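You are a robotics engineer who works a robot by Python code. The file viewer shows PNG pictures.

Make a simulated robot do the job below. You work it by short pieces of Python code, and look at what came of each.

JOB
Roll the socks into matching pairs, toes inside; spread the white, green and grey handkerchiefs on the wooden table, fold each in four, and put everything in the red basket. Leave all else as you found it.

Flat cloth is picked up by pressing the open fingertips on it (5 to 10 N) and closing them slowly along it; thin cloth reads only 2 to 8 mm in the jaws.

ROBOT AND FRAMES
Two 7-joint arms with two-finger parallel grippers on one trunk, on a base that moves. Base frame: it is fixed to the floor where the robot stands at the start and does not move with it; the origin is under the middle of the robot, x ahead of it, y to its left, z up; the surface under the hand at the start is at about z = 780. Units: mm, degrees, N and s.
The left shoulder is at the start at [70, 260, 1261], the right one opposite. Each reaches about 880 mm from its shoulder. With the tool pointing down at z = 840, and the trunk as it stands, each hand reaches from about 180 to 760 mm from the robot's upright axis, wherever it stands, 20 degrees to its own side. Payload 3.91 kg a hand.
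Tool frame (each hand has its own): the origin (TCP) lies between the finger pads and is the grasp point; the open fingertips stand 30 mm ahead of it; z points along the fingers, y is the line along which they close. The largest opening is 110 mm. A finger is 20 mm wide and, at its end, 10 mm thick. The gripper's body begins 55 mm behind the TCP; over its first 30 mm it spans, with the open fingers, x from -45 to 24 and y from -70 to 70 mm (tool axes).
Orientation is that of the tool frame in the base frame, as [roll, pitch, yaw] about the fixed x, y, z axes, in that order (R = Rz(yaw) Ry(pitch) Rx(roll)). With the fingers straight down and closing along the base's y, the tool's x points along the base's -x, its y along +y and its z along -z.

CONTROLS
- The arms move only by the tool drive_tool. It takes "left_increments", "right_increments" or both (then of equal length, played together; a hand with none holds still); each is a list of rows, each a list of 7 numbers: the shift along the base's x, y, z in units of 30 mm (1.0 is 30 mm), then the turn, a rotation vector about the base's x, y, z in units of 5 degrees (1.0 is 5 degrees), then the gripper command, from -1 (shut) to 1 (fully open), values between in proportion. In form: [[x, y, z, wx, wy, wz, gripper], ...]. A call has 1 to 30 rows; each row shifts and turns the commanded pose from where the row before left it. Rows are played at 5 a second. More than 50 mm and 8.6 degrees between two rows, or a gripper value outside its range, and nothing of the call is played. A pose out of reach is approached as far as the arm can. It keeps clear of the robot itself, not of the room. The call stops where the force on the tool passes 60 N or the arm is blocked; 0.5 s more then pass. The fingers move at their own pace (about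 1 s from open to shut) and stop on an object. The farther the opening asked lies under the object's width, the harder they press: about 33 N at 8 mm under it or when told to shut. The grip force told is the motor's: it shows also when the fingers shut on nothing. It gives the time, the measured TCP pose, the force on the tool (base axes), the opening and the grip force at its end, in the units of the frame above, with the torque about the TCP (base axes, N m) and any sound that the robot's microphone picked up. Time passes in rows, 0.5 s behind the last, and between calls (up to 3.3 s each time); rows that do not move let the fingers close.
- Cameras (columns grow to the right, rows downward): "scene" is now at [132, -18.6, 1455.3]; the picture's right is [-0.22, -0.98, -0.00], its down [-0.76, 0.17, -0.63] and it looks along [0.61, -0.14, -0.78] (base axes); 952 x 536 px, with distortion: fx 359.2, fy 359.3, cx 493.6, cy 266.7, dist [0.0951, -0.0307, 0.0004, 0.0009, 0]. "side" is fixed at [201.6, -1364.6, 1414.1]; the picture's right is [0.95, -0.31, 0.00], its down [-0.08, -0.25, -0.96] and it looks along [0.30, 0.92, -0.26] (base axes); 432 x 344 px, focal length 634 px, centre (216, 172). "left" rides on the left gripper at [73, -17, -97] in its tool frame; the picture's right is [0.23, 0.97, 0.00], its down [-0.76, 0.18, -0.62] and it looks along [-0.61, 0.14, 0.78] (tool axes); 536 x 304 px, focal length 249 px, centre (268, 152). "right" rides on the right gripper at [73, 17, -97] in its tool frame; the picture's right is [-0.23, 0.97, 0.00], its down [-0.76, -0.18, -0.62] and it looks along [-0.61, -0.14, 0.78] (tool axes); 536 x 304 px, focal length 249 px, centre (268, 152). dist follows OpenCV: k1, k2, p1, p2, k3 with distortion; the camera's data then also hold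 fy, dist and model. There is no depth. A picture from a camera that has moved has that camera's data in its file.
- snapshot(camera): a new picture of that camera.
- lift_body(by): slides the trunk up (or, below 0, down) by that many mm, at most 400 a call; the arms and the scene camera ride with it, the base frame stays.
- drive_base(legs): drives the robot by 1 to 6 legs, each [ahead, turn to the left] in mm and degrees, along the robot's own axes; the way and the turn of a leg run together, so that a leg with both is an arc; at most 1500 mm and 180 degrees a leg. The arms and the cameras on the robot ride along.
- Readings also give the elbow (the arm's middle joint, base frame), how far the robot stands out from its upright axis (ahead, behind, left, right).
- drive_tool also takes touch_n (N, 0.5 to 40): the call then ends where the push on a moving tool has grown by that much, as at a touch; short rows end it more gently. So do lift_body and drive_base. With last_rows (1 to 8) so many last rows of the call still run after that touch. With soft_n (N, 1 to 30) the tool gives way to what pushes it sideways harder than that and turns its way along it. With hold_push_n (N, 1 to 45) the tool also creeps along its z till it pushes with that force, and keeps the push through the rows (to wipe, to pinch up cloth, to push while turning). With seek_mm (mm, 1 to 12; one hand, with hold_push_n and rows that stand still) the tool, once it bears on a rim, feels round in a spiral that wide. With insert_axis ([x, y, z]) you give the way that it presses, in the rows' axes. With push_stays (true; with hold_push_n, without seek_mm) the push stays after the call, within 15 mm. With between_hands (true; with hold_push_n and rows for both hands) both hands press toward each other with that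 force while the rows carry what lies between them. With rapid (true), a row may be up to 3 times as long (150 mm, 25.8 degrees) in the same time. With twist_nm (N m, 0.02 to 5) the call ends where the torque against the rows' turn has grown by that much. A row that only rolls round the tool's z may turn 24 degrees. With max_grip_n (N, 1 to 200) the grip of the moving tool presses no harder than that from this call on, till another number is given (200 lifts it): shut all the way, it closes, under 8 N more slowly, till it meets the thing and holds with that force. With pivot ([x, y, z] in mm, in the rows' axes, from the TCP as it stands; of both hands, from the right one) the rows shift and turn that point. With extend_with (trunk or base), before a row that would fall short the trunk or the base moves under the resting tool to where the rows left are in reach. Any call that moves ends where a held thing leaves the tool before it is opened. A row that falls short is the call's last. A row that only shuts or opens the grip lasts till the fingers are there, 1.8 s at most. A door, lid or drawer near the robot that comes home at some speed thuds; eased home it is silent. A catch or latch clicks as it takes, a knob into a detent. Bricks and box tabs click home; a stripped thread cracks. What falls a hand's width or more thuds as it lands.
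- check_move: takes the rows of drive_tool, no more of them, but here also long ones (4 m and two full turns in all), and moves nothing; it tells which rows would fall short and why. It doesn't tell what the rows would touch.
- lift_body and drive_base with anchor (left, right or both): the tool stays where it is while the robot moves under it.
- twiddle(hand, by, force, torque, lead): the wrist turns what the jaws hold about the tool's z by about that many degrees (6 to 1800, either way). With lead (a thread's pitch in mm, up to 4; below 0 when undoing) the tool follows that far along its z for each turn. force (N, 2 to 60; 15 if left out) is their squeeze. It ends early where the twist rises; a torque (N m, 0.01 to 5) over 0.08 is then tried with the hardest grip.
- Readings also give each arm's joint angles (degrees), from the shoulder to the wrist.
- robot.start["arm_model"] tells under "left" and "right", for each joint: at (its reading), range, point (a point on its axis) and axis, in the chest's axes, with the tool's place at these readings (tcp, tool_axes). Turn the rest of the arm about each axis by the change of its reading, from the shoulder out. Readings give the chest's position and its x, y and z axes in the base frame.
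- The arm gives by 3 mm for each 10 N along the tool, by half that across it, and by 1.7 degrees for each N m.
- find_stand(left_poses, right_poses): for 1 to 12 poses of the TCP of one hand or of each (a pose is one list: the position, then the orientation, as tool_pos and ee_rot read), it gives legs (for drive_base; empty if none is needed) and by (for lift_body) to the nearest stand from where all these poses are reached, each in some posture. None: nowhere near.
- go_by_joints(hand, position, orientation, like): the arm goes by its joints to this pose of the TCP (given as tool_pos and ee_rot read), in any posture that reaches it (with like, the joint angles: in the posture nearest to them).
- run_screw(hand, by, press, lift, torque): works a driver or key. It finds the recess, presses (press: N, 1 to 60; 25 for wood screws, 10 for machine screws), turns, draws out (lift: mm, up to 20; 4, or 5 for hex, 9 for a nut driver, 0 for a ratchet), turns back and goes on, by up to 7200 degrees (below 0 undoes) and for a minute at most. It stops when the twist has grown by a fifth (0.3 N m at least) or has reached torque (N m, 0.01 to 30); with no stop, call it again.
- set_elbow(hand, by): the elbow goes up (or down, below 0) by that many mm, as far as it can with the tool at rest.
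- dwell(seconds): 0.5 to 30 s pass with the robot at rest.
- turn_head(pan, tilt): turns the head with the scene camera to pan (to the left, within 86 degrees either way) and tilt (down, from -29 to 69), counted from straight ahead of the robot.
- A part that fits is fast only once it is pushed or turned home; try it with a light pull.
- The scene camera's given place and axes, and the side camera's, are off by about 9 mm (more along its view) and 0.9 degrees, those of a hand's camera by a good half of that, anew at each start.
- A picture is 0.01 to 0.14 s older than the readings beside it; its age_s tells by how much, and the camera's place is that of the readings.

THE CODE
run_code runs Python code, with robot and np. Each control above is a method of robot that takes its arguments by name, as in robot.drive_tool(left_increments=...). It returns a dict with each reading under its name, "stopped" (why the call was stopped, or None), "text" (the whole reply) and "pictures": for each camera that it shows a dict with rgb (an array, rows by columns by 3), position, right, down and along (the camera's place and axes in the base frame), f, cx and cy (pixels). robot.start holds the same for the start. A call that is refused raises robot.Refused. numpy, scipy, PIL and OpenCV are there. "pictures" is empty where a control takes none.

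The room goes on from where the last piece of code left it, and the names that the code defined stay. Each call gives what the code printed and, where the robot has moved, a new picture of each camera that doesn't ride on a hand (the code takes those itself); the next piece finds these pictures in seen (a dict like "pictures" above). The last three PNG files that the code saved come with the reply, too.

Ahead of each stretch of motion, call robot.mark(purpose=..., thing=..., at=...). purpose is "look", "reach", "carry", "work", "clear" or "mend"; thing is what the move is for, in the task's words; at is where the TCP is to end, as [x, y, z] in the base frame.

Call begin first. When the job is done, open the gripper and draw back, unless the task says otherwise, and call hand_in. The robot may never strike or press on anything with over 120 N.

Request:
begin()

```text
The code runs in /workdir/runs/start0.
time: 0.0
left_tool_pos: [457.0, -13.0, 1343.1]
left_ee_rot: [-180.0, 0.0, -180.0]
left_ft_force: [0.0, 0.0, 0.0]
left_wrist_torque: [0.0, 0.0, 0.0]
left_opening: 110.0
left_grasp_force: 0.0
left_joint angles: [158.9, -9.7, -137.0, 85.4, -23.8, 71.2, -159.3]
left_elbow: [224.0, 176.0, 1597.0]
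right_tool_pos: [441.8, -377.9, 1326.4]
right_ee_rot: [180.0, 0.0, 179.9]
right_ft_force: [0.0, 0.0, 0.0]
right_wrist_torque: [0.0, 0.0, 0.0]
right_opening: 110.0
right_grasp_force: 0.1
right_joint angles: [-19.0, 146.7, 36.3, 99.7, -81.7, 51.8, 132.3]
right_elbow: [200.1, -453.0, 1561.0]
trunk travel left (down, up): [-771.0, 169.0]
robot x, y, heading: [3.2, -0.1, 0.3]
stands out: [510.0, 280.0, 330.0, 540.0]
chest position: [0.2, -0.2, 1260.4]
chest axes: [[1.0, 0.0, -0.0001], [0.0, 1.0, 0.0002], [0.0001, -0.0002, 1.0]]
head pan, tilt: [-12.6, 51.3]
at 0 s; pictures: scene, side
```

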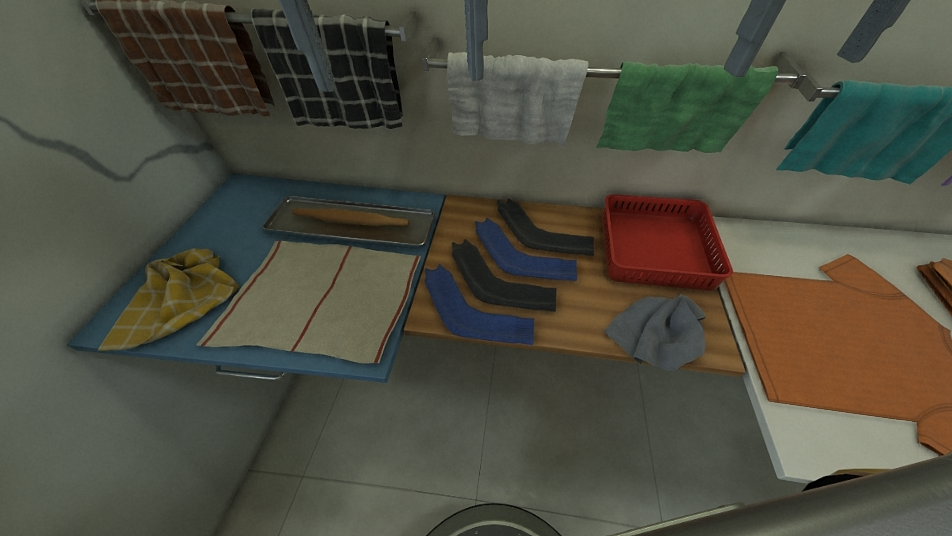

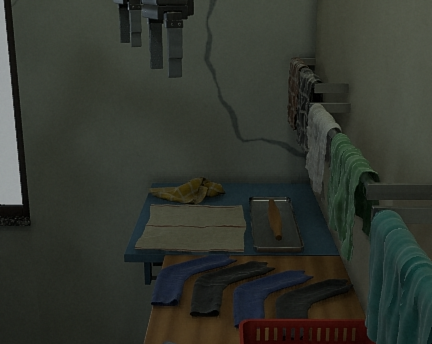

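```python
import cv2, numpy as np
from PIL import Image
s=robot.start
print(s.keys())
for k,v in s.items():
    if k not in('pictures','text'): print(k,v)
for k,p in s['pictures'].items():
    print(k,{a:b for a,b in p.items() if a!='rgb'})
im=Image.fromarray(s['pictures']['scene']['rgb'])
im.crop((380,160,780,400)).resize((1600,960),Image.LANCZOS).save('a.png')
im.crop((400,20,952,220)).resize((1656,600),Image.LANCZOS).save('b.png')
Image.fromarray(s['pictures']['side']['rgb']).resize((1296,1032),Image.LANCZOS).save('c.png')
```

```text
dict_keys(['stopped', 'text', 'time', 'left_tool_pos', 'left_ee_rot', 'left_ft_force', 'left_wrist_torque', 'left_opening', 'left_grasp_force', 'left_joint angles', 'left_elbow', 'right_tool_pos', 'right_ee_rot', 'right_ft_force', 'right_wrist_torque', 'right_opening', 'right_grasp_force', 'right_joint angles', 'right_elbow', 'trunk travel left (down, up)', 'robot x, y, heading', 'stands out', 'chest position', 'chest axes', 'head pan, tilt', 'pictures', 'arm_model'])
stopped None
time 0.0
left_tool_pos [457.0, -13.0, 1343.1]
left_ee_rot [-180.0, 0.0, -180.0]
left_ft_force [0.0, 0.0, 0.0]
left_wrist_torque [0.0, 0.0, 0.0]
left_opening 110.0
left_grasp_force 0.0
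left_joint angles [158.9, -9.7, -137.0, 85.4, -23.8, 71.2, -159.3]
left_elbow [224.0, 176.0, 1597.0]
right_tool_pos [441.8, -377.9, 1326.4]
right_ee_rot [180.0, 0.0, 179.9]
right_ft_force [0.0, 0.0, 0.0]
right_wrist_torque [0.0, 0.0, 0.0]
right_opening 110.0
right_grasp_force 0.1
right_joint angles [-19.0, 146.7, 36.3, 99.7, -81.7, 51.8, 132.3]
right_elbow [200.1, -453.0, 1561.0]
trunk travel left (down, up) [-771.0, 169.0]
robot x, y, heading [3.2, -0.1, 0.3]
stands out [510.0, 280.0, 330.0, 540.0]
chest position [0.2, -0.2, 1260.4]
chest axes [[1.0, 0.0, -0.0001], [0.0, 1.0, 0.0002], [0.0001, -0.0002, 1.0]]
head pan, tilt [-12.6, 51.3]
arm_model {'left': {'at': [158.94, -9.7, -136.96, 85.36, -23.83, 71.21, -159.29], 'range': [[-66.0, 170.0], [-23.0, 147.0], [-147.0, 147.0], [2.0, 144.0], [-84.0, 84.0], [-115.0, 115.0], [-172.0, 172.0]], 'point': [[69.8, 188.0, 0.0], [69.8, 260.4, 0.0], [110.0, 241.3, 104.5], [223.6, 175.8, 336.7], [387.8, 13.5, 297.8], [456.5, -12.4, 272.9], [456.5, -12.5, 217.9]], 'axis': [[0.0, -1.0, 0.0002], [-0.9333, 0.0001, 0.3591], [-0.354, 0.1683, -0.92], [0.6812, 0.7204, -0.1303], [-0.301, 0.1133, -0.9469], [0.3535, 0.9354, -0.0004], [-0.0003, 0.0005, 1.0]], 'slides': [False, False, False, False, False, False, False], 'tcp': [456.6, -12.5, 82.9], 'tool_axes': [[-1.0, -0.0002, -0.0003], [-0.0002, 1.0, -0.0005], [0.0003, -0.0005, -1.0]]}, 'right': {'at': [-19.0, 146.66, 36.26, 99.73, -81.68, 51.81, 132.3], 'range': [[-66.0, 170.0], [-23.0, 147.0], [-147.0, 147.0], [2.0, 144.0], [-84.0, 84.0], [-115.0, 115.0], [-172.0, 172.0]], 'point': [[69.8, -187.6, 0.1], [69.8, -259.9, 0.1], [100.7, -322.3, 89.8], [199.6, -452.5, 300.5], [400.4, -332.2, 304.2], [441.3, -377.3, 256.3], [441.3, -377.3, 201.3]], 'axis': [[0.0, -1.0, 0.0002], [-0.9456, 0.0001, 0.3254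], [0.2718, -0.5495, 0.79], [-0.4151, 0.6737, 0.6114], [0.4146, -0.4581, 0.7863], [0.7412, 0.6712, 0.0002], [0.0005, -0.0002, -1.0]], 'slides': [False, False, False, False, False, False, False], 'tcp': [441.4, -377.4, 66.3], 'tool_axes': [[-1.0, 0.0024, -0.0005], [0.0024, 1.0, -0.0002], [0.0005, -0.0002, -1.0]]}}
scene {'position': array([ 132. ,  -18.6, 1455.3]), 'right': array([-2.185e-01, -9.758e-01, -2.000e-04]), 'down': array([-0.7614,  0.1706, -0.6255]), 'along': array([ 0.6104, -0.1366, -0.7802]), 'f': 359.2, 'cx': 493.6, 'cy': 266.7, 'fy': 359.3, 'dist': array([ 0.0951, -0.0307,  0.0004,  0.0009,  0.    ]), 'model': 'radial', 'age_s': 0.028}
right {'position': array([ 367.4, -359.9, 1424.9]), 'right': array([2.294e-01, 9.734e-01, 1.000e-04]), 'down': array([ 0.761 , -0.1793,  0.6235]), 'along': array([ 0.6069, -0.1429, -0.7819]), 'f': 248.7, 'cx': 268.0, 'cy': 152.0, 'age_s': 0.05}
left {'position': array([ 383.7,  -30.7, 1441.3]), 'right': array([-2.276e-01,  9.738e-01, -1.000e-04]), 'down': array([0.7615, 0.178 , 0.6233]), 'along': array([ 0.6069,  0.1417, -0.7821]), 'f': 248.7, 'cx': 268.0, 'cy': 152.0, 'age_s': 0.04}
side {'position': array([  201.6, -1364.6,  1414.1]), 'right': array([ 0.9499, -0.3126,  0.    ]), 'down': array([-0.0828, -0.2516, -0.9643]), 'along': array([ 0.3014,  0.916 , -0.2649]), 'f': 633.6, 'cx': 216.0, 'cy': 172.0, 'age_s': 0.069}
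at 0 s; pictures: a.png, b.png, c.png
```

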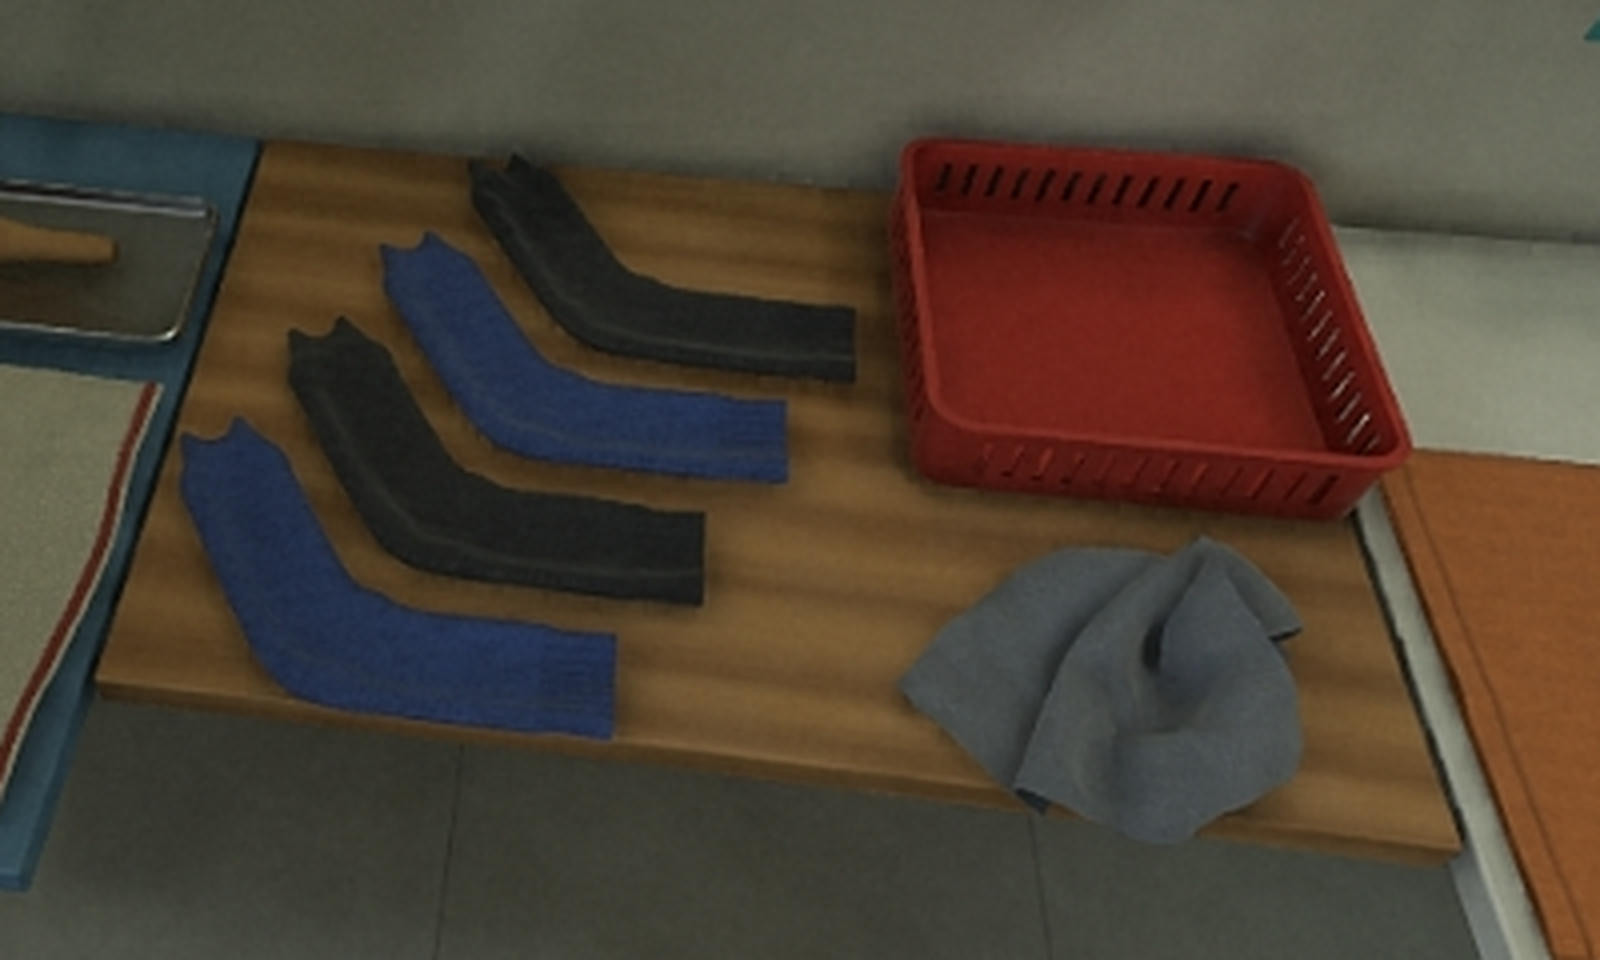

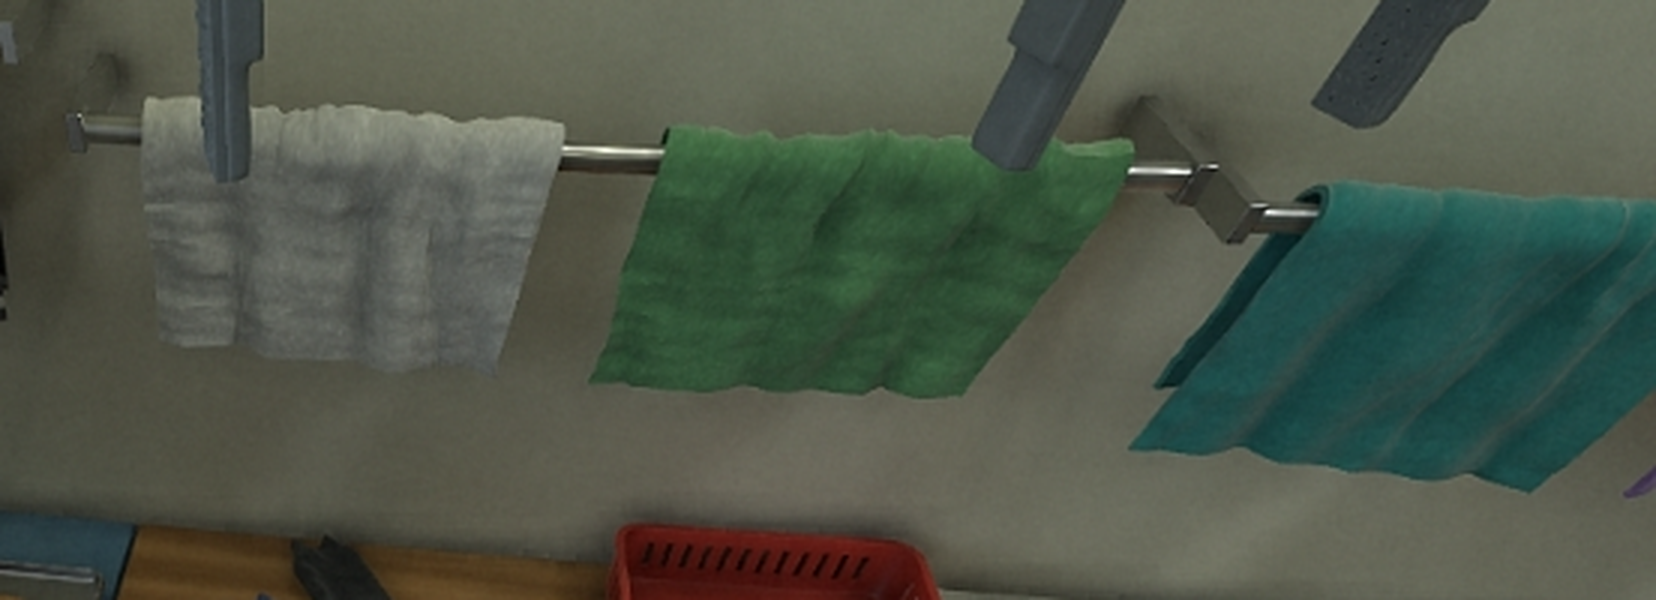

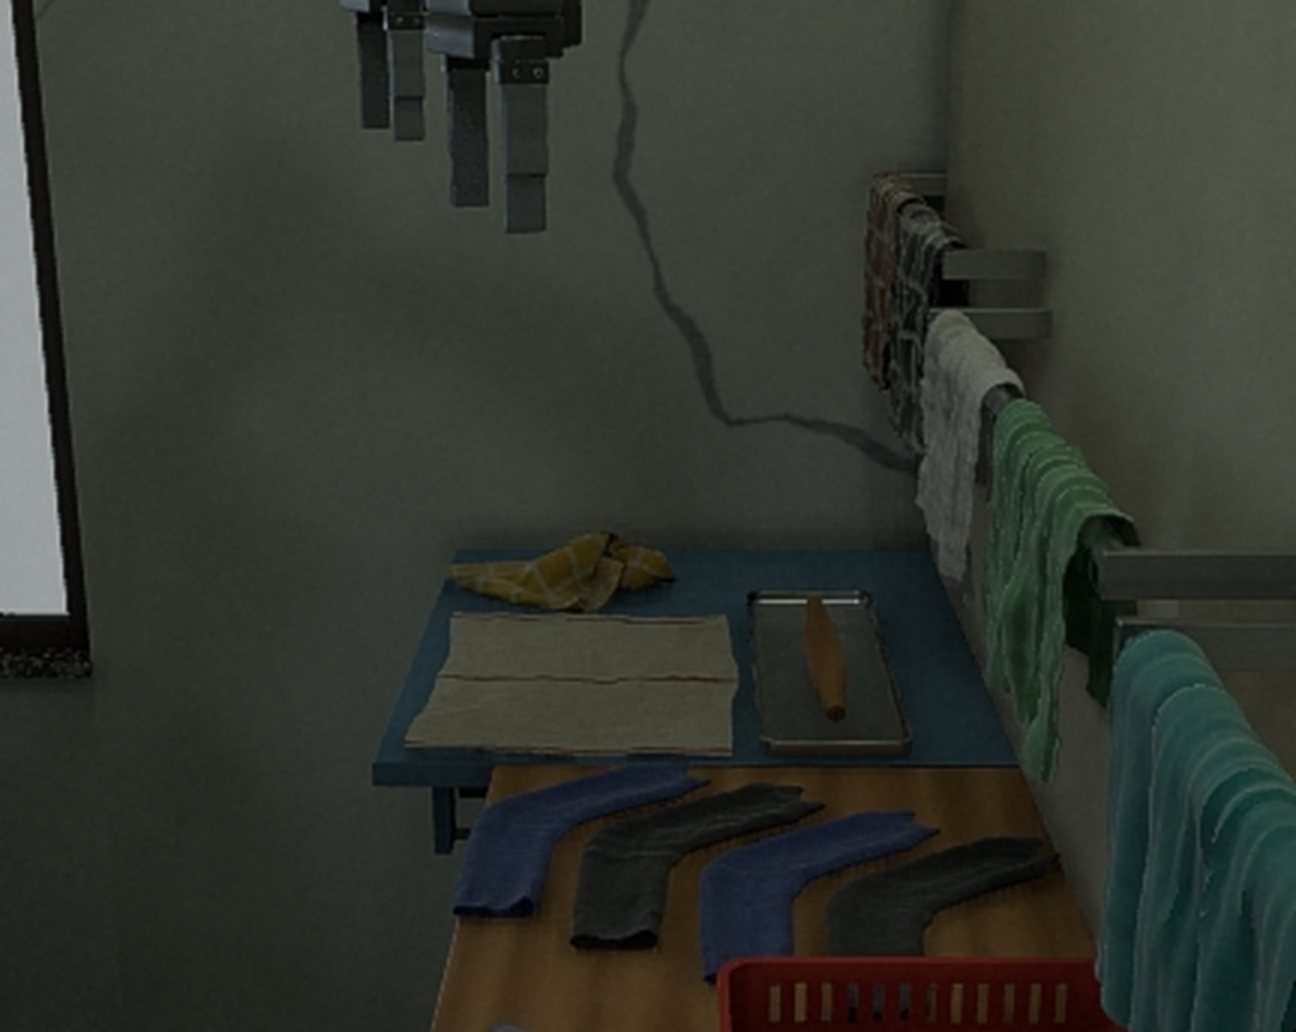

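```python
from scipy.spatial.transform import Rotation as Rot
def ray(p,u,v):
    K=np.array([[p['f'],0,p['cx']],[0,p.get('fy',p['f']),p['cy']],[0,0,1.]])
    d=p.get('dist',None)
    if d is not None:
        x,y=cv2.undistortPointsIter(np.array([[[u,v]]],float),K,np.array(d,float),None,None,(3,100,1e-9))[0,0]
    else: x,y=(u-p['cx'])/p['f'],(v-p['cy'])/p['f']
    r=x*np.array(p['right'])+y*np.array(p['down'])+np.array(p['along'])
    return np.array(p['position'],float),r/np.linalg.norm(r)
def onz(p,u,v,z=780):
    o,r=ray(p,u,v); return o+r*(z-o[2])/r[2]
def onx(p,u,v,x):
    o,r=ray(p,u,v); return o+r*(x-o[0])/r[0]
def proj(p,P):
    P=np.atleast_2d(np.array(P,float))-np.array(p['position'])
    c=np.stack([P@np.array(p['right']),P@np.array(p['down']),P@np.array(p['along'])],1)
    x=c[:,0]/c[:,2];y=c[:,1]/c[:,2]
    d=p.get('dist',None)
    if d is not None:
        k1,k2,p1,p2,k3=d;r2=x*x+y*y;f=1+k1*r2+k2*r2*r2+k3*r2**3
        x,y=x*f+2*p1*x*y+p2*(r2+2*x*x),y*f+p1*(r2+2*y*y)+2*p2*x*y
    return np.stack([x*p['f']+p['cx'],y*p.get('fy',p['f'])+p['cy']],1)
def tri(*obs):
    A=np.zeros((3,3));b=np.zeros(3);L=[]
    for p,u,v in obs:
        o,r=ray(p,u,v);M=np.eye(3)-np.outer(r,r);A+=M;b+=M@o;L.append((o,M))
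    X=np.linalg.solve(A,b)
    return X,[round(float(np.linalg.norm(M@(X-o))),1) for o,M in L]
def ortho(p,x0,x1,y0,y1,z=780,s=2.0,name=None,grid=50):
    # top view: up=+x, left=+y
    W=int((y1-y0)*s);H=int((x1-x0)*s)
    yy=y1-np.arange(W)/s;xx=x1-np.arange(H)/s
    Y,X=np.meshgrid(yy,xx)
    uv=proj(p,np.stack([X.ravel(),Y.ravel(),np.full(X.size,z)],1)).astype(np.float32)
    im=cv2.remap(p['rgb'],uv[:,0].reshape(H,W),uv[:,1].reshape(H,W),cv2.INTER_CUBIC)
    im=np.clip((im/255.)**0.75*255*1.1,0,255).astype(np.uint8).copy()
    ov=im.copy()
    for x in np.arange(np.ceil(x0/grid)*grid,x1,grid):
        r=int((x1-x)*s);cv2.line(ov,(0,r),(W,r),(255,255,255),1)
    for y in np.arange(np.ceil(y0/grid)*grid,y1,grid):
        c=int((y1-y)*s);cv2.line(ov,(c,0),(c,H),(255,255,255),1)
    im=cv2.addWeighted(ov,.25,im,.75,0)
    for x in np.arange(np.ceil(x0/grid)*grid,x1,grid):
        r=int((x1-x)*s);cv2.putText(im,str(int(x)),(2,r-2),0,.45,(255,255,0),1)
    for y in np.arange(np.ceil(y0/grid)*grid,y1,grid):
        c=int((y1-y)*s);cv2.putText(im,str(int(y)),(c+2,12),0,.45,(255,255,0),1)
    if name: Image.fromarray(im).save(name)
    return im
def show(p,name,k=2,box=None,g=0.75):
    a=np.clip((p['rgb']/255.)**g*255,0,255).astype(np.uint8)
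    im=Image.fromarray(a)
    if box: im=im.crop(box)
    im.resize((int(im.width*k),int(im.height*k)),Image.LANCZOS).save(name)
P0=robot.start['pictures']
ortho(P0['scene'],250,900,-750,200,780,1.7,'a.png')
show(P0['left'],'b.png',2.5);show(P0['right'],'c.png',2.5)
```

```text
at 0 s; pictures: a.png, b.png, c.png
```

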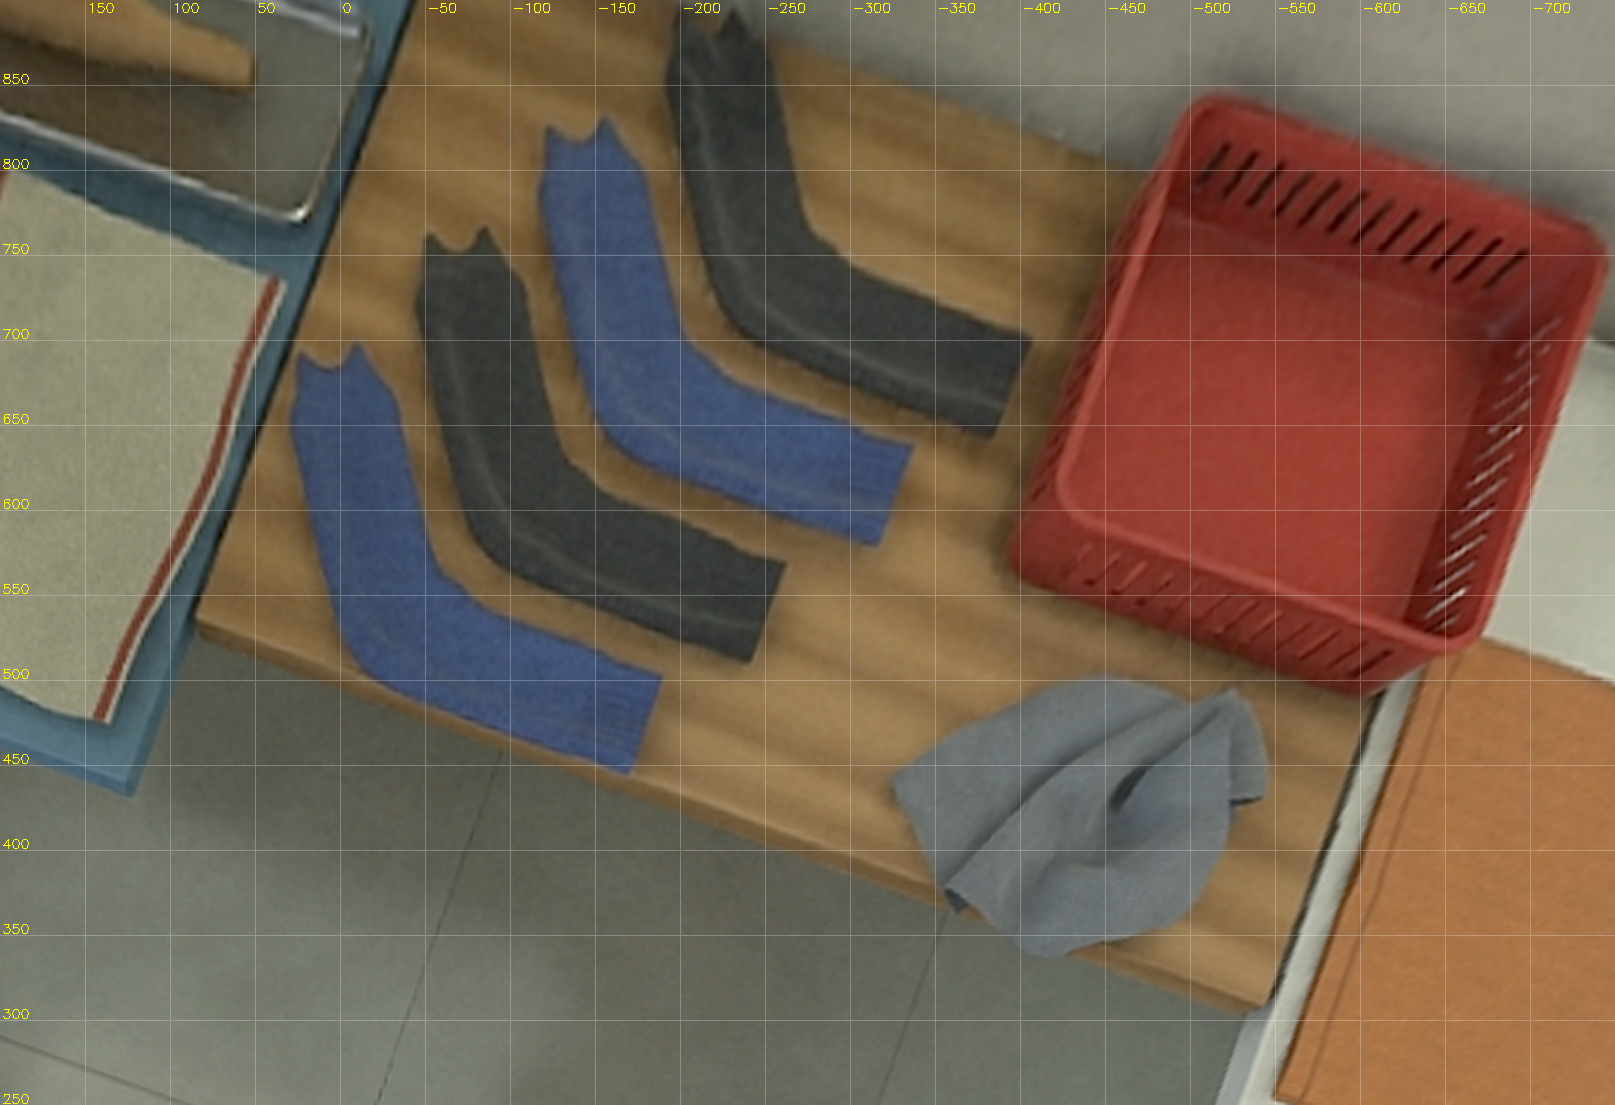

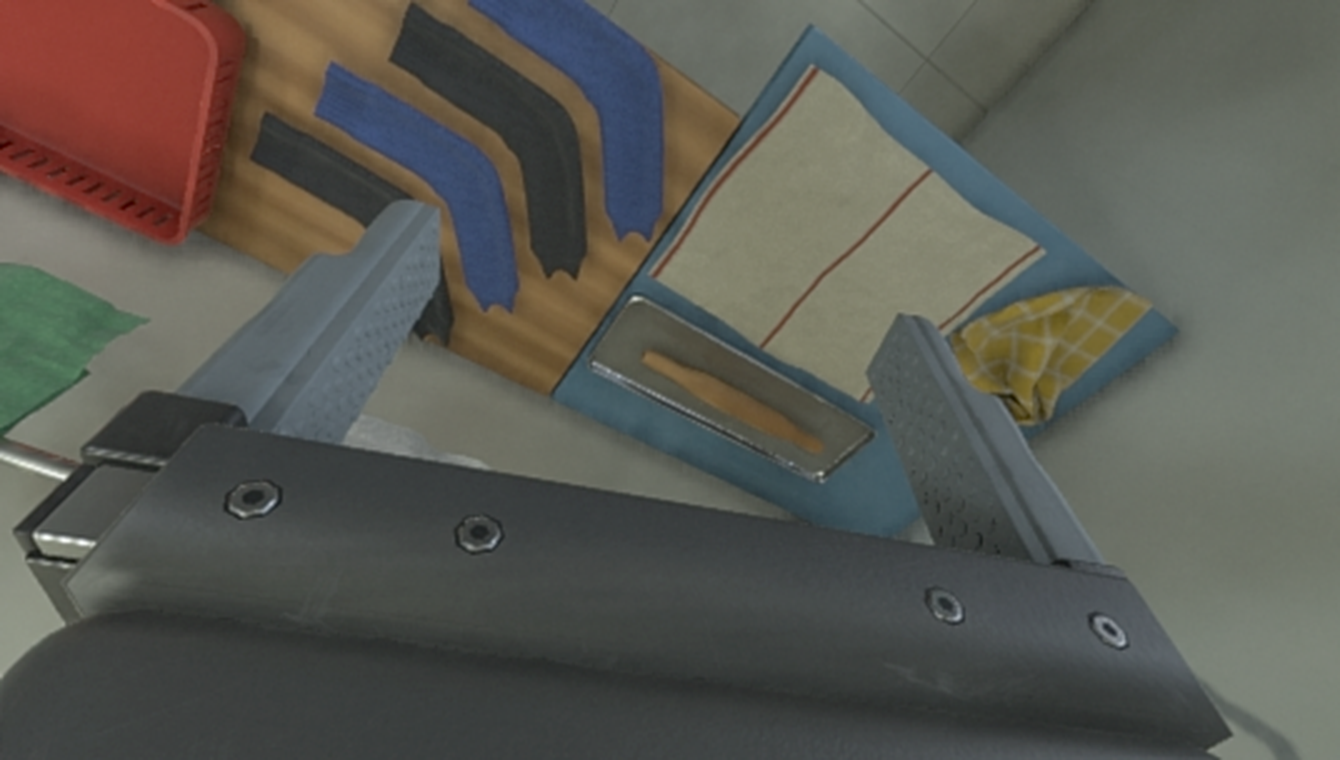

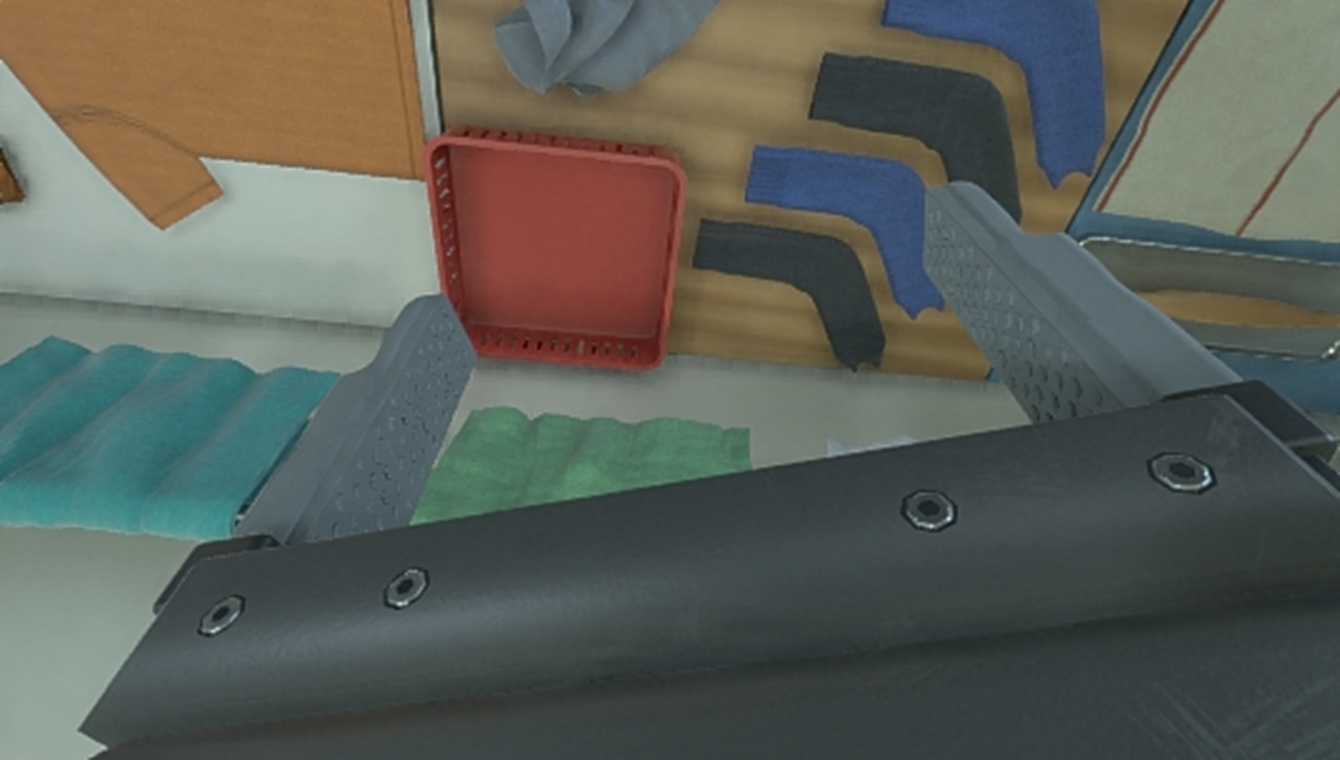

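```python
sc,sd,L,R=P0['scene'],P0['side'],P0['left'],P0['right']
def A(x,y):return (380+x/4-0.375,160+y/4-0.375)
def B(x,y):return (400+x/3-.33,20+y/3-.33)
def C(x,y):return (x/3-.33,y/3-.33)
def H(x,y):return (x/2.5-.3,y/2.5-.3)
print('table FL',tri((sc,*A(97,683)),(sd,*C(495,767))))
print('table BL',tri((sc,*A(262,141)),(sd,*C(1020,768)),(L,*H(553,394)),(R,*H(990,380))))
print('blue corner',tri((sc,387,378),(sd,*C(373,764)),(L,*H(811,26))))
print('cuff b2',tri((sc,*A(787,401)),(L,*H(316,111)),(R,*H(746,200))),tri((sc,*A(787,483)),(L,*H(332,63)),(R,*H(754,146))))
print('cuff k1',tri((sc,*A(704,512)),(L,*H(390,62)),(R,*H(810,117)),(sd,*C(657,943))))
print('green BL',tri((sc,*B(589,382)),(L,*H(150,320)),(R,*H(749,429))))
print('green BR',tri((sc,*B(965,396)),(sd,*C(1047,783))))
print('green TR',tri((sc,*B(1132,142)),(sd,*C(1110,515))))
print('green TL',tri((sc,*B(668,128)),(sd,*C(1018,400))))
print('white TR',tri((sc,*B(562,123)),(sd,*C(1003,385))))
print('white TL',tri((sc,*B(146,98)),(sd,*C(948,310))))
print('white BR',tri((sc,*B(496,376)),(sd,*C(955,578)),(R,*H(826,440))))
for n,uv in dict(FL=A(97,683),FR=A(1462,850),BL=A(262,141),B2=A(860,190),whiteF=(778,478),blueF=(387,378),blueF2=(68,344)).items():
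    print(n,onz(sc,*uv))
print(robot.find_stand.__doc__)
```

```text
table FL (array([537.31387071,  83.5511311 , 786.5514026 ]), [5.6, 5.6])
table BL (array([953.47983579, -63.46464939, 785.7955673 ]), [9.7, 7.1, 1.4, 6.7])
blue corner (array([445.76247612, 120.09866981, 786.75005897]), [8.5, 3.3, 7.7])
cuff b2 (array([ 643.86916716, -342.04941015,  772.95627695]), [1.3, 2.1, 3.1]) (array([ 594.29851366, -325.29168581,  760.70423768]), [2.6, 2.0, 2.2])
cuff k1 (array([ 569.64399125, -262.15554036,  790.77702812]), [6.7, 3.0, 6.2, 4.9])
green BL (array([ 751.83617708, -379.89984203, 1013.20211722]), [3.6, 2.0, 4.1])
green BR (array([ 658.81048001, -593.87767564, 1030.35444623]), [7.5, 7.5])
green TR (array([ 669.92982022, -620.24500273, 1175.21715732]), [5.8, 5.8])
green TL (array([ 750.93640429, -386.05952505, 1178.09446502]), [5.5, 5.5])
white TR (array([ 772.22743898, -330.04634938, 1176.67281678]), [3.8, 3.8])
white TL (array([ 852.14673744,  -95.75108528, 1182.32002884]), [5.3, 5.3])
white BR (array([ 753.91687065, -310.54224528, 1040.192853  ]), [14.6, 10.5, 6.8])
FL [534.67583657  83.99336123 780.        ]
FR [ 308.43646659 -543.5218017   780.        ]
BL [946.82452012 -59.2302985  780.        ]
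B2 [ 804.37518495 -453.41627473  780.        ]
whiteF [ 147.41102066 -479.79029917  780.        ]
blueF [439.52394338 120.98760287 780.        ]
blueF2 [653.96377201 712.10174921 780.        ]
None
at 0 s; pictures: none, as the robot has not moved
```

```python
from scipy.optimize import least_squares
AM=robot.start['arm_model']
def fk(h,q,full=False):
    m=AM[h];Rm=np.eye(3);t=np.zeros(3);pts=[];axs=[]
    for i in range(7):
        a=np.array(m['axis'][i]);a=a/np.linalg.norm(a);p=np.array(m['point'][i])
        pts.append(Rm@p+t);axs.append(Rm@a)
        Ri=Rot.from_rotvec(a*np.radians(q[i]-m['at'][i])).as_matrix()
        t=t+Rm@(p-Ri@p);Rm=Rm@Ri
    P=Rm@np.array(m['tcp'])+t;Rt=Rm@np.array(m['tool_axes']).T
    return (P,Rt,np.array(pts),np.array(axs)) if full else (P,Rt)
for h in('left','right'):
    P,Rt,pts,axs=fk(h,np.zeros(7),True)
    print(h,P.round(),'\n',Rt.round(2),'\n',np.c_[pts.round(),axs.round(2)])
def ik(h,P,Rt,q0,n=60,w=0.0):
    lo,hi=np.array(AM[h]['range']).T;q=np.clip(np.array(q0,float),lo+2,hi-2)
    for it in range(n):
        p,r,pts,axs=fk(h,q,True)
        e=np.r_[(P-p)/200,Rot.from_matrix(Rt@r.T).as_rotvec()]
        if np.linalg.norm(e)<1e-3: break
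        J=np.r_[np.cross(axs,p-pts).T/200,axs.T]
        free=np.ones(7)
        for k in range(3):
            Jf=J*free;dq=np.degrees(Jf.T@np.linalg.solve(Jf@Jf.T+0.003*np.eye(6),e))
            bad=((q<=lo+2.01)&(dq<0))|((q>=hi-2.01)&(dq>0))
            if not bad.any():break
            free[bad]=0
        dq*=min(1,20/max(1e-9,np.abs(dq).max()))
        q=np.clip(q+dq,lo+2,hi-2)
    return q,np.linalg.norm(e)
TH=np.radians(-19.8);RT=Rot.from_euler('z',TH).as_matrix()
def W(p):return RT@np.array(p,float)
def T(p):return RT.T@np.array(p,float)
def orthoT(p,u0,u1,v0,v1,z=780,s=2.0,name='a.png',grid=50):
    q=dict(p)
    for k in('position','right','down','along'):q[k]=T(p[k])
    return ortho(q,u0,u1,v0,v1,z,s,name,grid)
orthoT(P0['scene'],420,960,-460,320,785,2)
```

```text
left [  70.  260. -878.] 
 [[-1. -0.  0.]
 [-0.  1. -0.]
 [-0. -0. -1.]] 
 [[  70.  188.    0.    0.   -1.    0.]
 [  70.  260.   -0.    1.    0.    0.]
 [  70.  260. -114.   -0.    0.    1.]
 [ 101.  260. -378.   -0.   -1.    0.]
 [  70.  260. -611.    1.    0.    0.]
 [  70.  260. -688.   -0.   -1.    0.]
 [  70.  260. -743.   -0.    0.    1.]]
right [  70. -260. -878.] 
 [[-1.  0.  0.]
 [ 0.  1. -0.]
 [-0. -0. -1.]] 
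 [[  70. -188.    0.    0.   -1.    0.]
 [  70. -260.    0.   -1.    0.   -0.]
 [  70. -260. -113.    0.   -0.   -1.]
 [ 101. -260. -378.   -0.   -1.    0.]
 [  70. -260. -610.   -1.    0.   -0.]
 [  70. -260. -688.   -0.   -1.    0.]
 [  70. -260. -743.    0.   -0.   -1.]]
at 0 s; pictures: a.png
```

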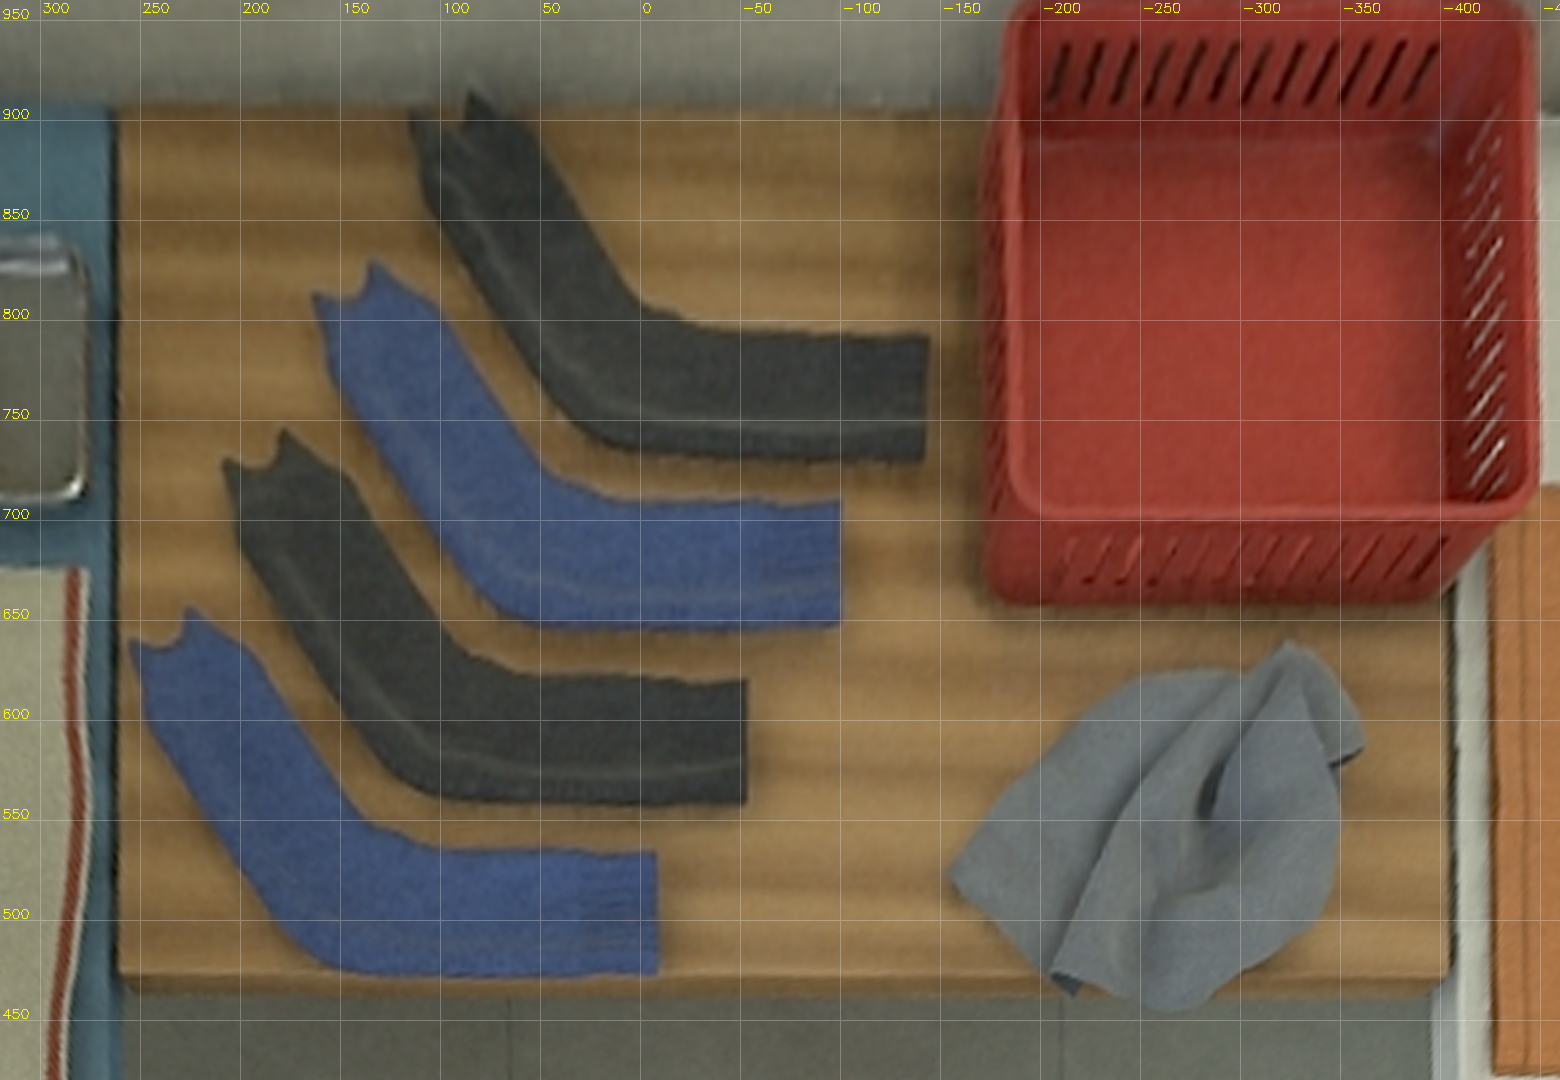

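```python
def frame(z,x):
    z=np.array(z,float);z/=np.linalg.norm(z);x=np.array(x,float);x=x-z*(x@z);x/=np.linalg.norm(x)
    return np.c_[x,np.cross(z,x),z]
def Rz_(a):return Rot.from_euler('z',a,degrees=True).as_matrix()
def ik5(h,P,z,q0):
    # free roll
    lo,hi=np.array(AM[h]['range']).T;q=np.array(q0,float)
    for it in range(30):
        p,r,pts,axs=fk(h,q,True)
        e=np.r_[(P-p)/200,r[:,:2].T@np.cross(r[:,2],z)]
        J=np.r_[np.cross(axs,p-pts).T/200,r[:,:2].T@axs.T][:,:6]
        if np.linalg.norm(e)<1e-3 and r[:,2]@z>0:return q,J,True
        dq=np.degrees(J.T@np.linalg.solve(J@J.T+1e-3*np.eye(5),e));dq*=min(1,25/np.abs(dq).max())
        q[:6]+=dq
    return q,J,False
def swivel(h,P,z,q0):
    lo,hi=np.array(AM[h]['range']).T
    q,J,ok=ik5(h,P,z,q0)
    if not ok: return None
    R0=frame(z,[0,0,1]);out=[]
    for sg in(1,-1):
        qq=q.copy();JJ=J;prev=None;L=[]
        for i in range(110):
            n=np.linalg.svd(JJ)[2][-1]
            if prev is None: n=n*sg
            elif n@prev<0:n=-n
            prev=n;qq=qq.copy();qq[:6]+=5*n
            qq,JJ,ok=ik5(h,P,z,qq)
            if not ok:break
            L.append(qq.copy())
            if ((qq<lo-40)|(qq>hi+40)).any():break
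        out.append(L)
    Q=np.array(out[1][::-1]+[q]+out[0])
    ro=np.degrees(np.unwrap([np.arctan2(*(R0.T@fk(h,x)[1][:,0])[[1,0]]) for x in Q]))
    okk=((Q>lo+3)&(Q<hi-3)).all(1)
    return Q,ro,okk
for P,az,el in [((450,0,-200),-90,0),((500,0,-200),-60,0),((550,0,-200),-45,0),((600,50,-150),-30,0),((600,100,-100),-15,0),((550,0,-100),-45,0),((500,-50,-50),-45,0),((600,0,-250),-30,-15)]:
    z=np.array([np.cos(np.radians(az))*np.cos(np.radians(el)),np.sin(np.radians(az))*np.cos(np.radians(el)),np.sin(np.radians(el))])
    r=swivel('left',np.array(P,float),z,[30,40,-40,100,0,0,0])
    if r is None: print(P,az,None);continue
    Q,ro,okk=r;i=np.where(okk)[0]
    segs=np.split(i,np.where(np.diff(i)>1)[0]+1)
    print(P,az,el)
    for s_ in segs:
        if len(s_):print('   roll',ro[s_].min().round(),ro[s_].max().round(),Q[s_[0]].round(),Q[s_[-1]].round())
```

```text
(450, 0, -200) -90 0
   roll -137.0 -106.0 [  91.   28. -141.  112.   45.   13.    0.] [ 25.   7.  -7. 108. -81.   4.   0.]
(500, 0, -200) -60 0
   roll -145.0 -117.0 [  87.   24. -142.  119.   60.  -22.    0.] [ 15. -13.  10. 117. -80. -26.   0.]
(550, 0, -200) -45 0
   roll -163.0 -119.0 [ 12. -20.   8. 114. -61. -36.   0.] [  87.   17. -143.  114.   70.  -39.    0.]
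(600, 50, -150) -30 0
   roll -170.0 -118.0 [  94.   19. -144.  115.   73.  -54.    0.] [ 17. -19.   5. 117. -41. -46.   0.]
(600, 100, -100) -15 0
   roll -192.0 -161.0 [  72.   27. -104.  123.   79.  -63.    0.] [ 18. -18.  -7. 125.  -4. -56.   0.]
(550, 0, -100) -45 0
   roll -139.0 -109.0 [ 25. -18.   6. 123. -72. -48.   0.] [ 103.   19. -142.  123.   61.  -46.    0.]
(500, -50, -50) -45 0
   roll -126.0 -115.0 [ 29. -19.  -7. 131. -72. -60.   0.] [ 111.    6. -144.  131.   76.  -60.    0.]
(600, 0, -250) -30 -15
   roll -185.0 -86.0 [  93.   12. -141.  108.   38.  -60.    0.] [ 12. -18.  -9. 108. -19. -51.   0.]
at 0 s; pictures: none, as the robot has not moved
```

```python
def eul(Rw):return Rot.from_matrix(Rw).as_euler('xyz',degrees=True)
def pose(p,R_):return [*map(float,W(p)),*map(float,eul(RT@R_))]
def dirv(az,el=0):
    a,e=np.radians(az),np.radians(el);return np.array([np.cos(a)*np.cos(e),np.sin(a)*np.cos(e),np.sin(e)])
def down(camaz,tilt=0,side=0):
    # fingers down; camera (tool x) towards azimuth camaz; tilt>0 leans the wrist towards the camera side (about tool y); side: about tool x
    return frame([0,0,-1],dirv(camaz))@Rot.from_euler('y',-tilt,degrees=True).as_matrix()@Rot.from_euler('x',side,degrees=True).as_matrix()
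print(down(180,20).round(2))
Ls=[pose((770,113,815),down(126,20)),pose((620,222,815),down(126)),pose((720,-232,830),down(180,15)),pose((830,-232,830),down(180,30)),pose((830,-120,1030),frame(dirv(0,25),[0,1,0]))]
Rs=[pose((679,-50,815),down(180)),pose((504,40,815),down(180)),pose((600,50,930),frame(dirv(80),[0,0,1])),pose((830,-345,1030),frame(dirv(0,25),[0,-1,0]))]
print(robot.find_stand(left_poses=Ls,right_poses=Rs))
print(robot.check_move(left_increments=[[5,0,-14,0,0,0,1]],right_increments=[[5,0,-14,0,0,0,1]]))
def legs_end(legs):
    x=y=h=0
    for d,t in legs:
        t=np.radians(t);c=d*(np.sinc(t/2/np.pi));x+=c*np.cos(h+t/2);y+=c*np.sin(h+t/2);h+=t
    return T([x,y,0]).round(),np.degrees(h)
print(legs_end([[70,-52],[125,32]]),legs_end([[50,-50],[145,30]]))
```

```text
[[-0.94  0.    0.34]
 [ 0.    1.   -0.  ]
 [-0.34  0.   -0.94]]
code6:11: UserWarning: Gimbal lock detected. Setting third angle to zero since it is not possible to uniquely determine all angles.
  Rs=[pose((679,-50,815),down(180)),pose((504,40,815),down(180)),pose((600,50,930),frame(dirv(80),[0,0,1])),pose((830,-345,1030),frame(dirv(0,25),[0,-1,0]))]
{'stopped': None, 'text': 'legs: None\nby: None', 'legs': None, 'by': None, 'pictures': {}}
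{'stopped': None, 'text': 'left hand would fall short: row 1 (row 1: joint 3, 7 at its end (1 is at the shoulder); short by 58.0 mm and 0.0 degrees; another posture of the arm reaches the last pose; with extend_with the robot looks for a place from which the rows are in reach)\nright hand would fall short: row 1 (row 1: joint 1, 2 at its end (1 is at the shoulder); short by 66.0 mm and 0.0 degrees; another posture of the arm reaches the last pose; with extend_with the robot looks for a place from which the rows are in reach)', 'left hand would fall short': 'row 1 (row 1: joint 3, 7 at its end (1 is at the shoulder); short by 58.0 mm and 0.0 degrees; another posture of the arm reaches the last pose; with extend_with the robot looks for a place from which the rows are in reach)', 'right hand would fall short': 'row 1 (row 1: joint 1, 2 at its end (1 is at the shoulder); short by 66.0 mm and 0.0 degrees; another posture of the arm reaches the last pose; with extend_with the robot looks for a place from which the rows are in reach)', 'pictures': {}}
(array([186., -42.,   0.]), np.float64(-20.000000000000004)) (array([187., -42.,   0.]), np.float64(-20.000000000000004))
at 0 s; pictures: scene, side
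```

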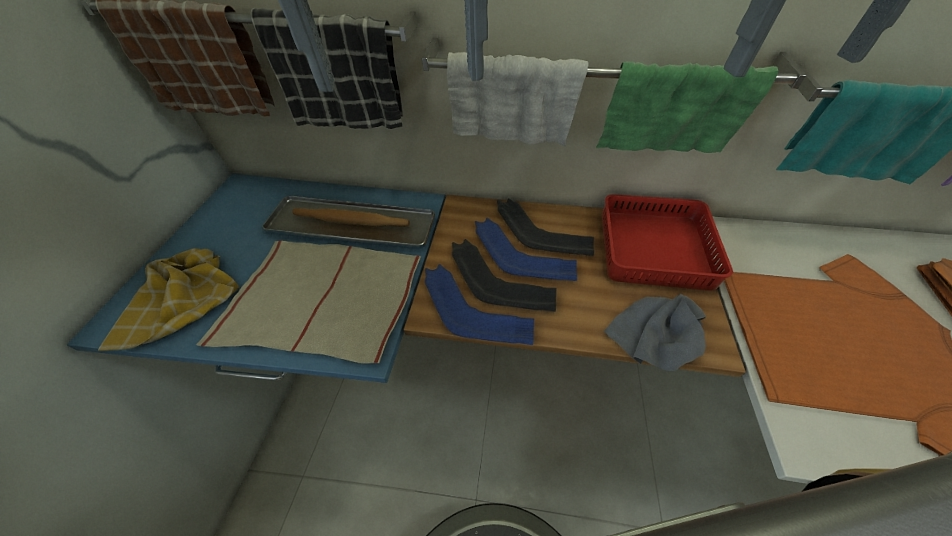

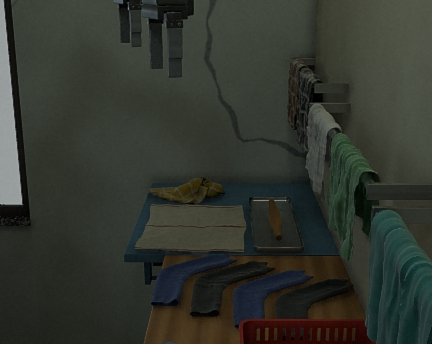

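```python
import warnings;warnings.filterwarnings('ignore')
rng=np.random.default_rng(0)
def sols(h,p,R_,chest,head=0,n=25):
    Rc=Rz_(head);P=Rc.T@(np.array(p,float)-chest);Rr=Rc.T@R_
    lo,hi=np.array(AM[h]['range']).T;out=[]
    for i in range(n):
        sg=1 if h=='left' else 1
        q0=np.array([rng.uniform(-10,110),rng.uniform(-10,80),rng.uniform(-130,30),rng.uniform(40,120),0,0,rng.uniform(-150,150)])
        q,e=ik(h,P,Rr,q0,40)
        if e<3e-3: out.append((round(float(np.minimum(q-lo,hi-q).min())),q.round()))
    out.sort(key=lambda a:-a[0]);return out
tests={'Ltoe2':('left',(770,113,815),down(216)),'Ltoe2b':('left',(770,113,815),down(126,20)),'Ltoe1':('left',(620,222,815),down(126)),'Lbask1':('left',(720,-232,830),down(180,15)),'Lbask2':('left',(830,-232,830),down(180,30)),
'Lgreen':('left',(830,-120,1030),frame(dirv(0,25),[0,1,0])),'Lhold':('left',(600,50,1000),down(90)),
'Rcuff2':('right',(679,-50,815),down(180)),'Rcuff1':('right',(504,40,815),down(180)),'Rman':('right',(600,50,930),frame(dirv(70),[0,0,1])),'Rgreen':('right',(830,-345,1030),frame(dirv(0,25),[0,-1,0])),'Rwhite':('right',(830,-40,1030),frame(dirv(0,25),[0,-1,0]))}
for ch in([180,-50,1260],[160,-50,1180]):
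    print(ch)
    for k,(h,p,R_) in tests.items():
        s_=sols(h,p,R_,np.array(ch),n=12);print(' ',k,s_[:2])
```

```text
[180, -50, 1260]
  Ltoe2 [(10, array([  31.,   -5.,  -11.,   74.,    6., -105.,   43.])), (9, array([  32.,   -8.,    3.,   72.,  -34., -106.,   70.]))]
  Ltoe2b [(31, array([ 69.,  28., -94.,  79., -53., -13.,  81.])), (27, array([ 66.,  28., -86.,  79., -57., -16.,  78.]))]
  Ltoe1 [(19, array([  78.,   38., -111.,  106.,  -65.,  -17.,  102.])), (8, array([  93.,   30., -139.,  108.,  -44.,  -11.,  109.]))]
  Lbask1 []
  Lbask2 []
  Lgreen [(6, array([ 36., -17., -68.,  51.,  69.,   3., -71.])), (4, array([ 31., -19., -56.,  55.,  60.,  12., -79.]))]
  Lhold [(23, array([ 112.,   11., -120.,  121.,  -58.,    6.,  107.])), (21, array([ 109.,   12., -115.,  121.,  -63.,    6.,  106.]))]
  Rcuff2 [(8, array([  75.,   -3., -105.,   71.,  -72.,   -9.,  164.])), (6, array([  24.,  -12.,  -33.,   81.,   12., -109.,   23.]))]
  Rcuff1 [(6, array([  73.,  -17., -110.,   90.,  -75.,  -17., -162.]))]
  Rman [(37, array([  50.,   21., -110.,  104.,   32.,   -7., -134.])), (36, array([  48.,   21., -106.,  104.,   29.,   -6., -136.]))]
  Rgreen [(40, array([ 20.,  28., -42.,  92.,  44.,   3., -63.])), (34, array([ 11.,  11.,  -9.,  95.,  11.,   9., -80.]))]
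  Rwhite [(14, array([ 29.,  -9., -57.,  69.,  58.,   7., -81.])), (14, array([ 30.,  -9., -58.,  68.,  59.,   6., -80.]))]
[160, -50, 1180]
  Ltoe2 [(2, array([  95.,   10., -127.,   70.,  -57.,   16., -170.])), (2, array([  95.,   10., -127.,   70.,  -57.,   16., -170.]))]
  Ltoe2b [(35, array([  87.,   27., -109.,   85.,  -49.,   -2.,   93.])), (33, array([  85.,   28., -106.,   84.,  -51.,   -3.,   92.]))]
  Ltoe1 [(8, array([  84.,   40., -103.,  111.,  -76.,  -10.,  106.])), (5, array([ 81.,  41., -98., 111., -79., -11., 106.]))]
  Lbask1 []
  Lbask2 []
  Lgreen [(9, array([ 45., -14., -74.,  61.,  71., -12., -75.])), (9, array([ 45., -14., -74.,  61.,  71., -12., -75.]))]
  Lhold [(17, array([ 131.,    7., -130.,  119.,  -42.,   21.,  106.])), (14, array([ 115.,   15., -106.,  118.,  -70.,   17.,  102.]))]
  Rcuff2 [(5, array([ 83.,  -2., -99.,  74., -79.,  -5., 166.])), (3, array([ 82.,  -2., -97.,  73., -81.,  -6., 165.]))]
  Rcuff1 [(3, array([  82.,  -16., -102.,   96.,  -81.,   -9., -157.])), (2, array([  96.,  -21., -119.,  100.,  -59.,    1., -150.]))]
  Rman [(31, array([  54.,   24., -100.,  113.,   22.,  -14., -131.])), (31, array([  43.,   24.,  -82.,  113.,    7.,  -14., -136.]))]
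  Rgreen [(44, array([ 26.,  30., -39., 100.,  39.,  -8., -66.])), (42, array([ 19.,  19., -19., 101.,  21.,  -5., -75.]))]
  Rwhite [(17, array([ 42.,  -5., -69.,  75.,  67., -11., -80.])), (14, array([ 33.,  -9., -52.,  78.,  53.,  -1., -90.]))]
at 0 s; pictures: none, as the robot has not moved
```

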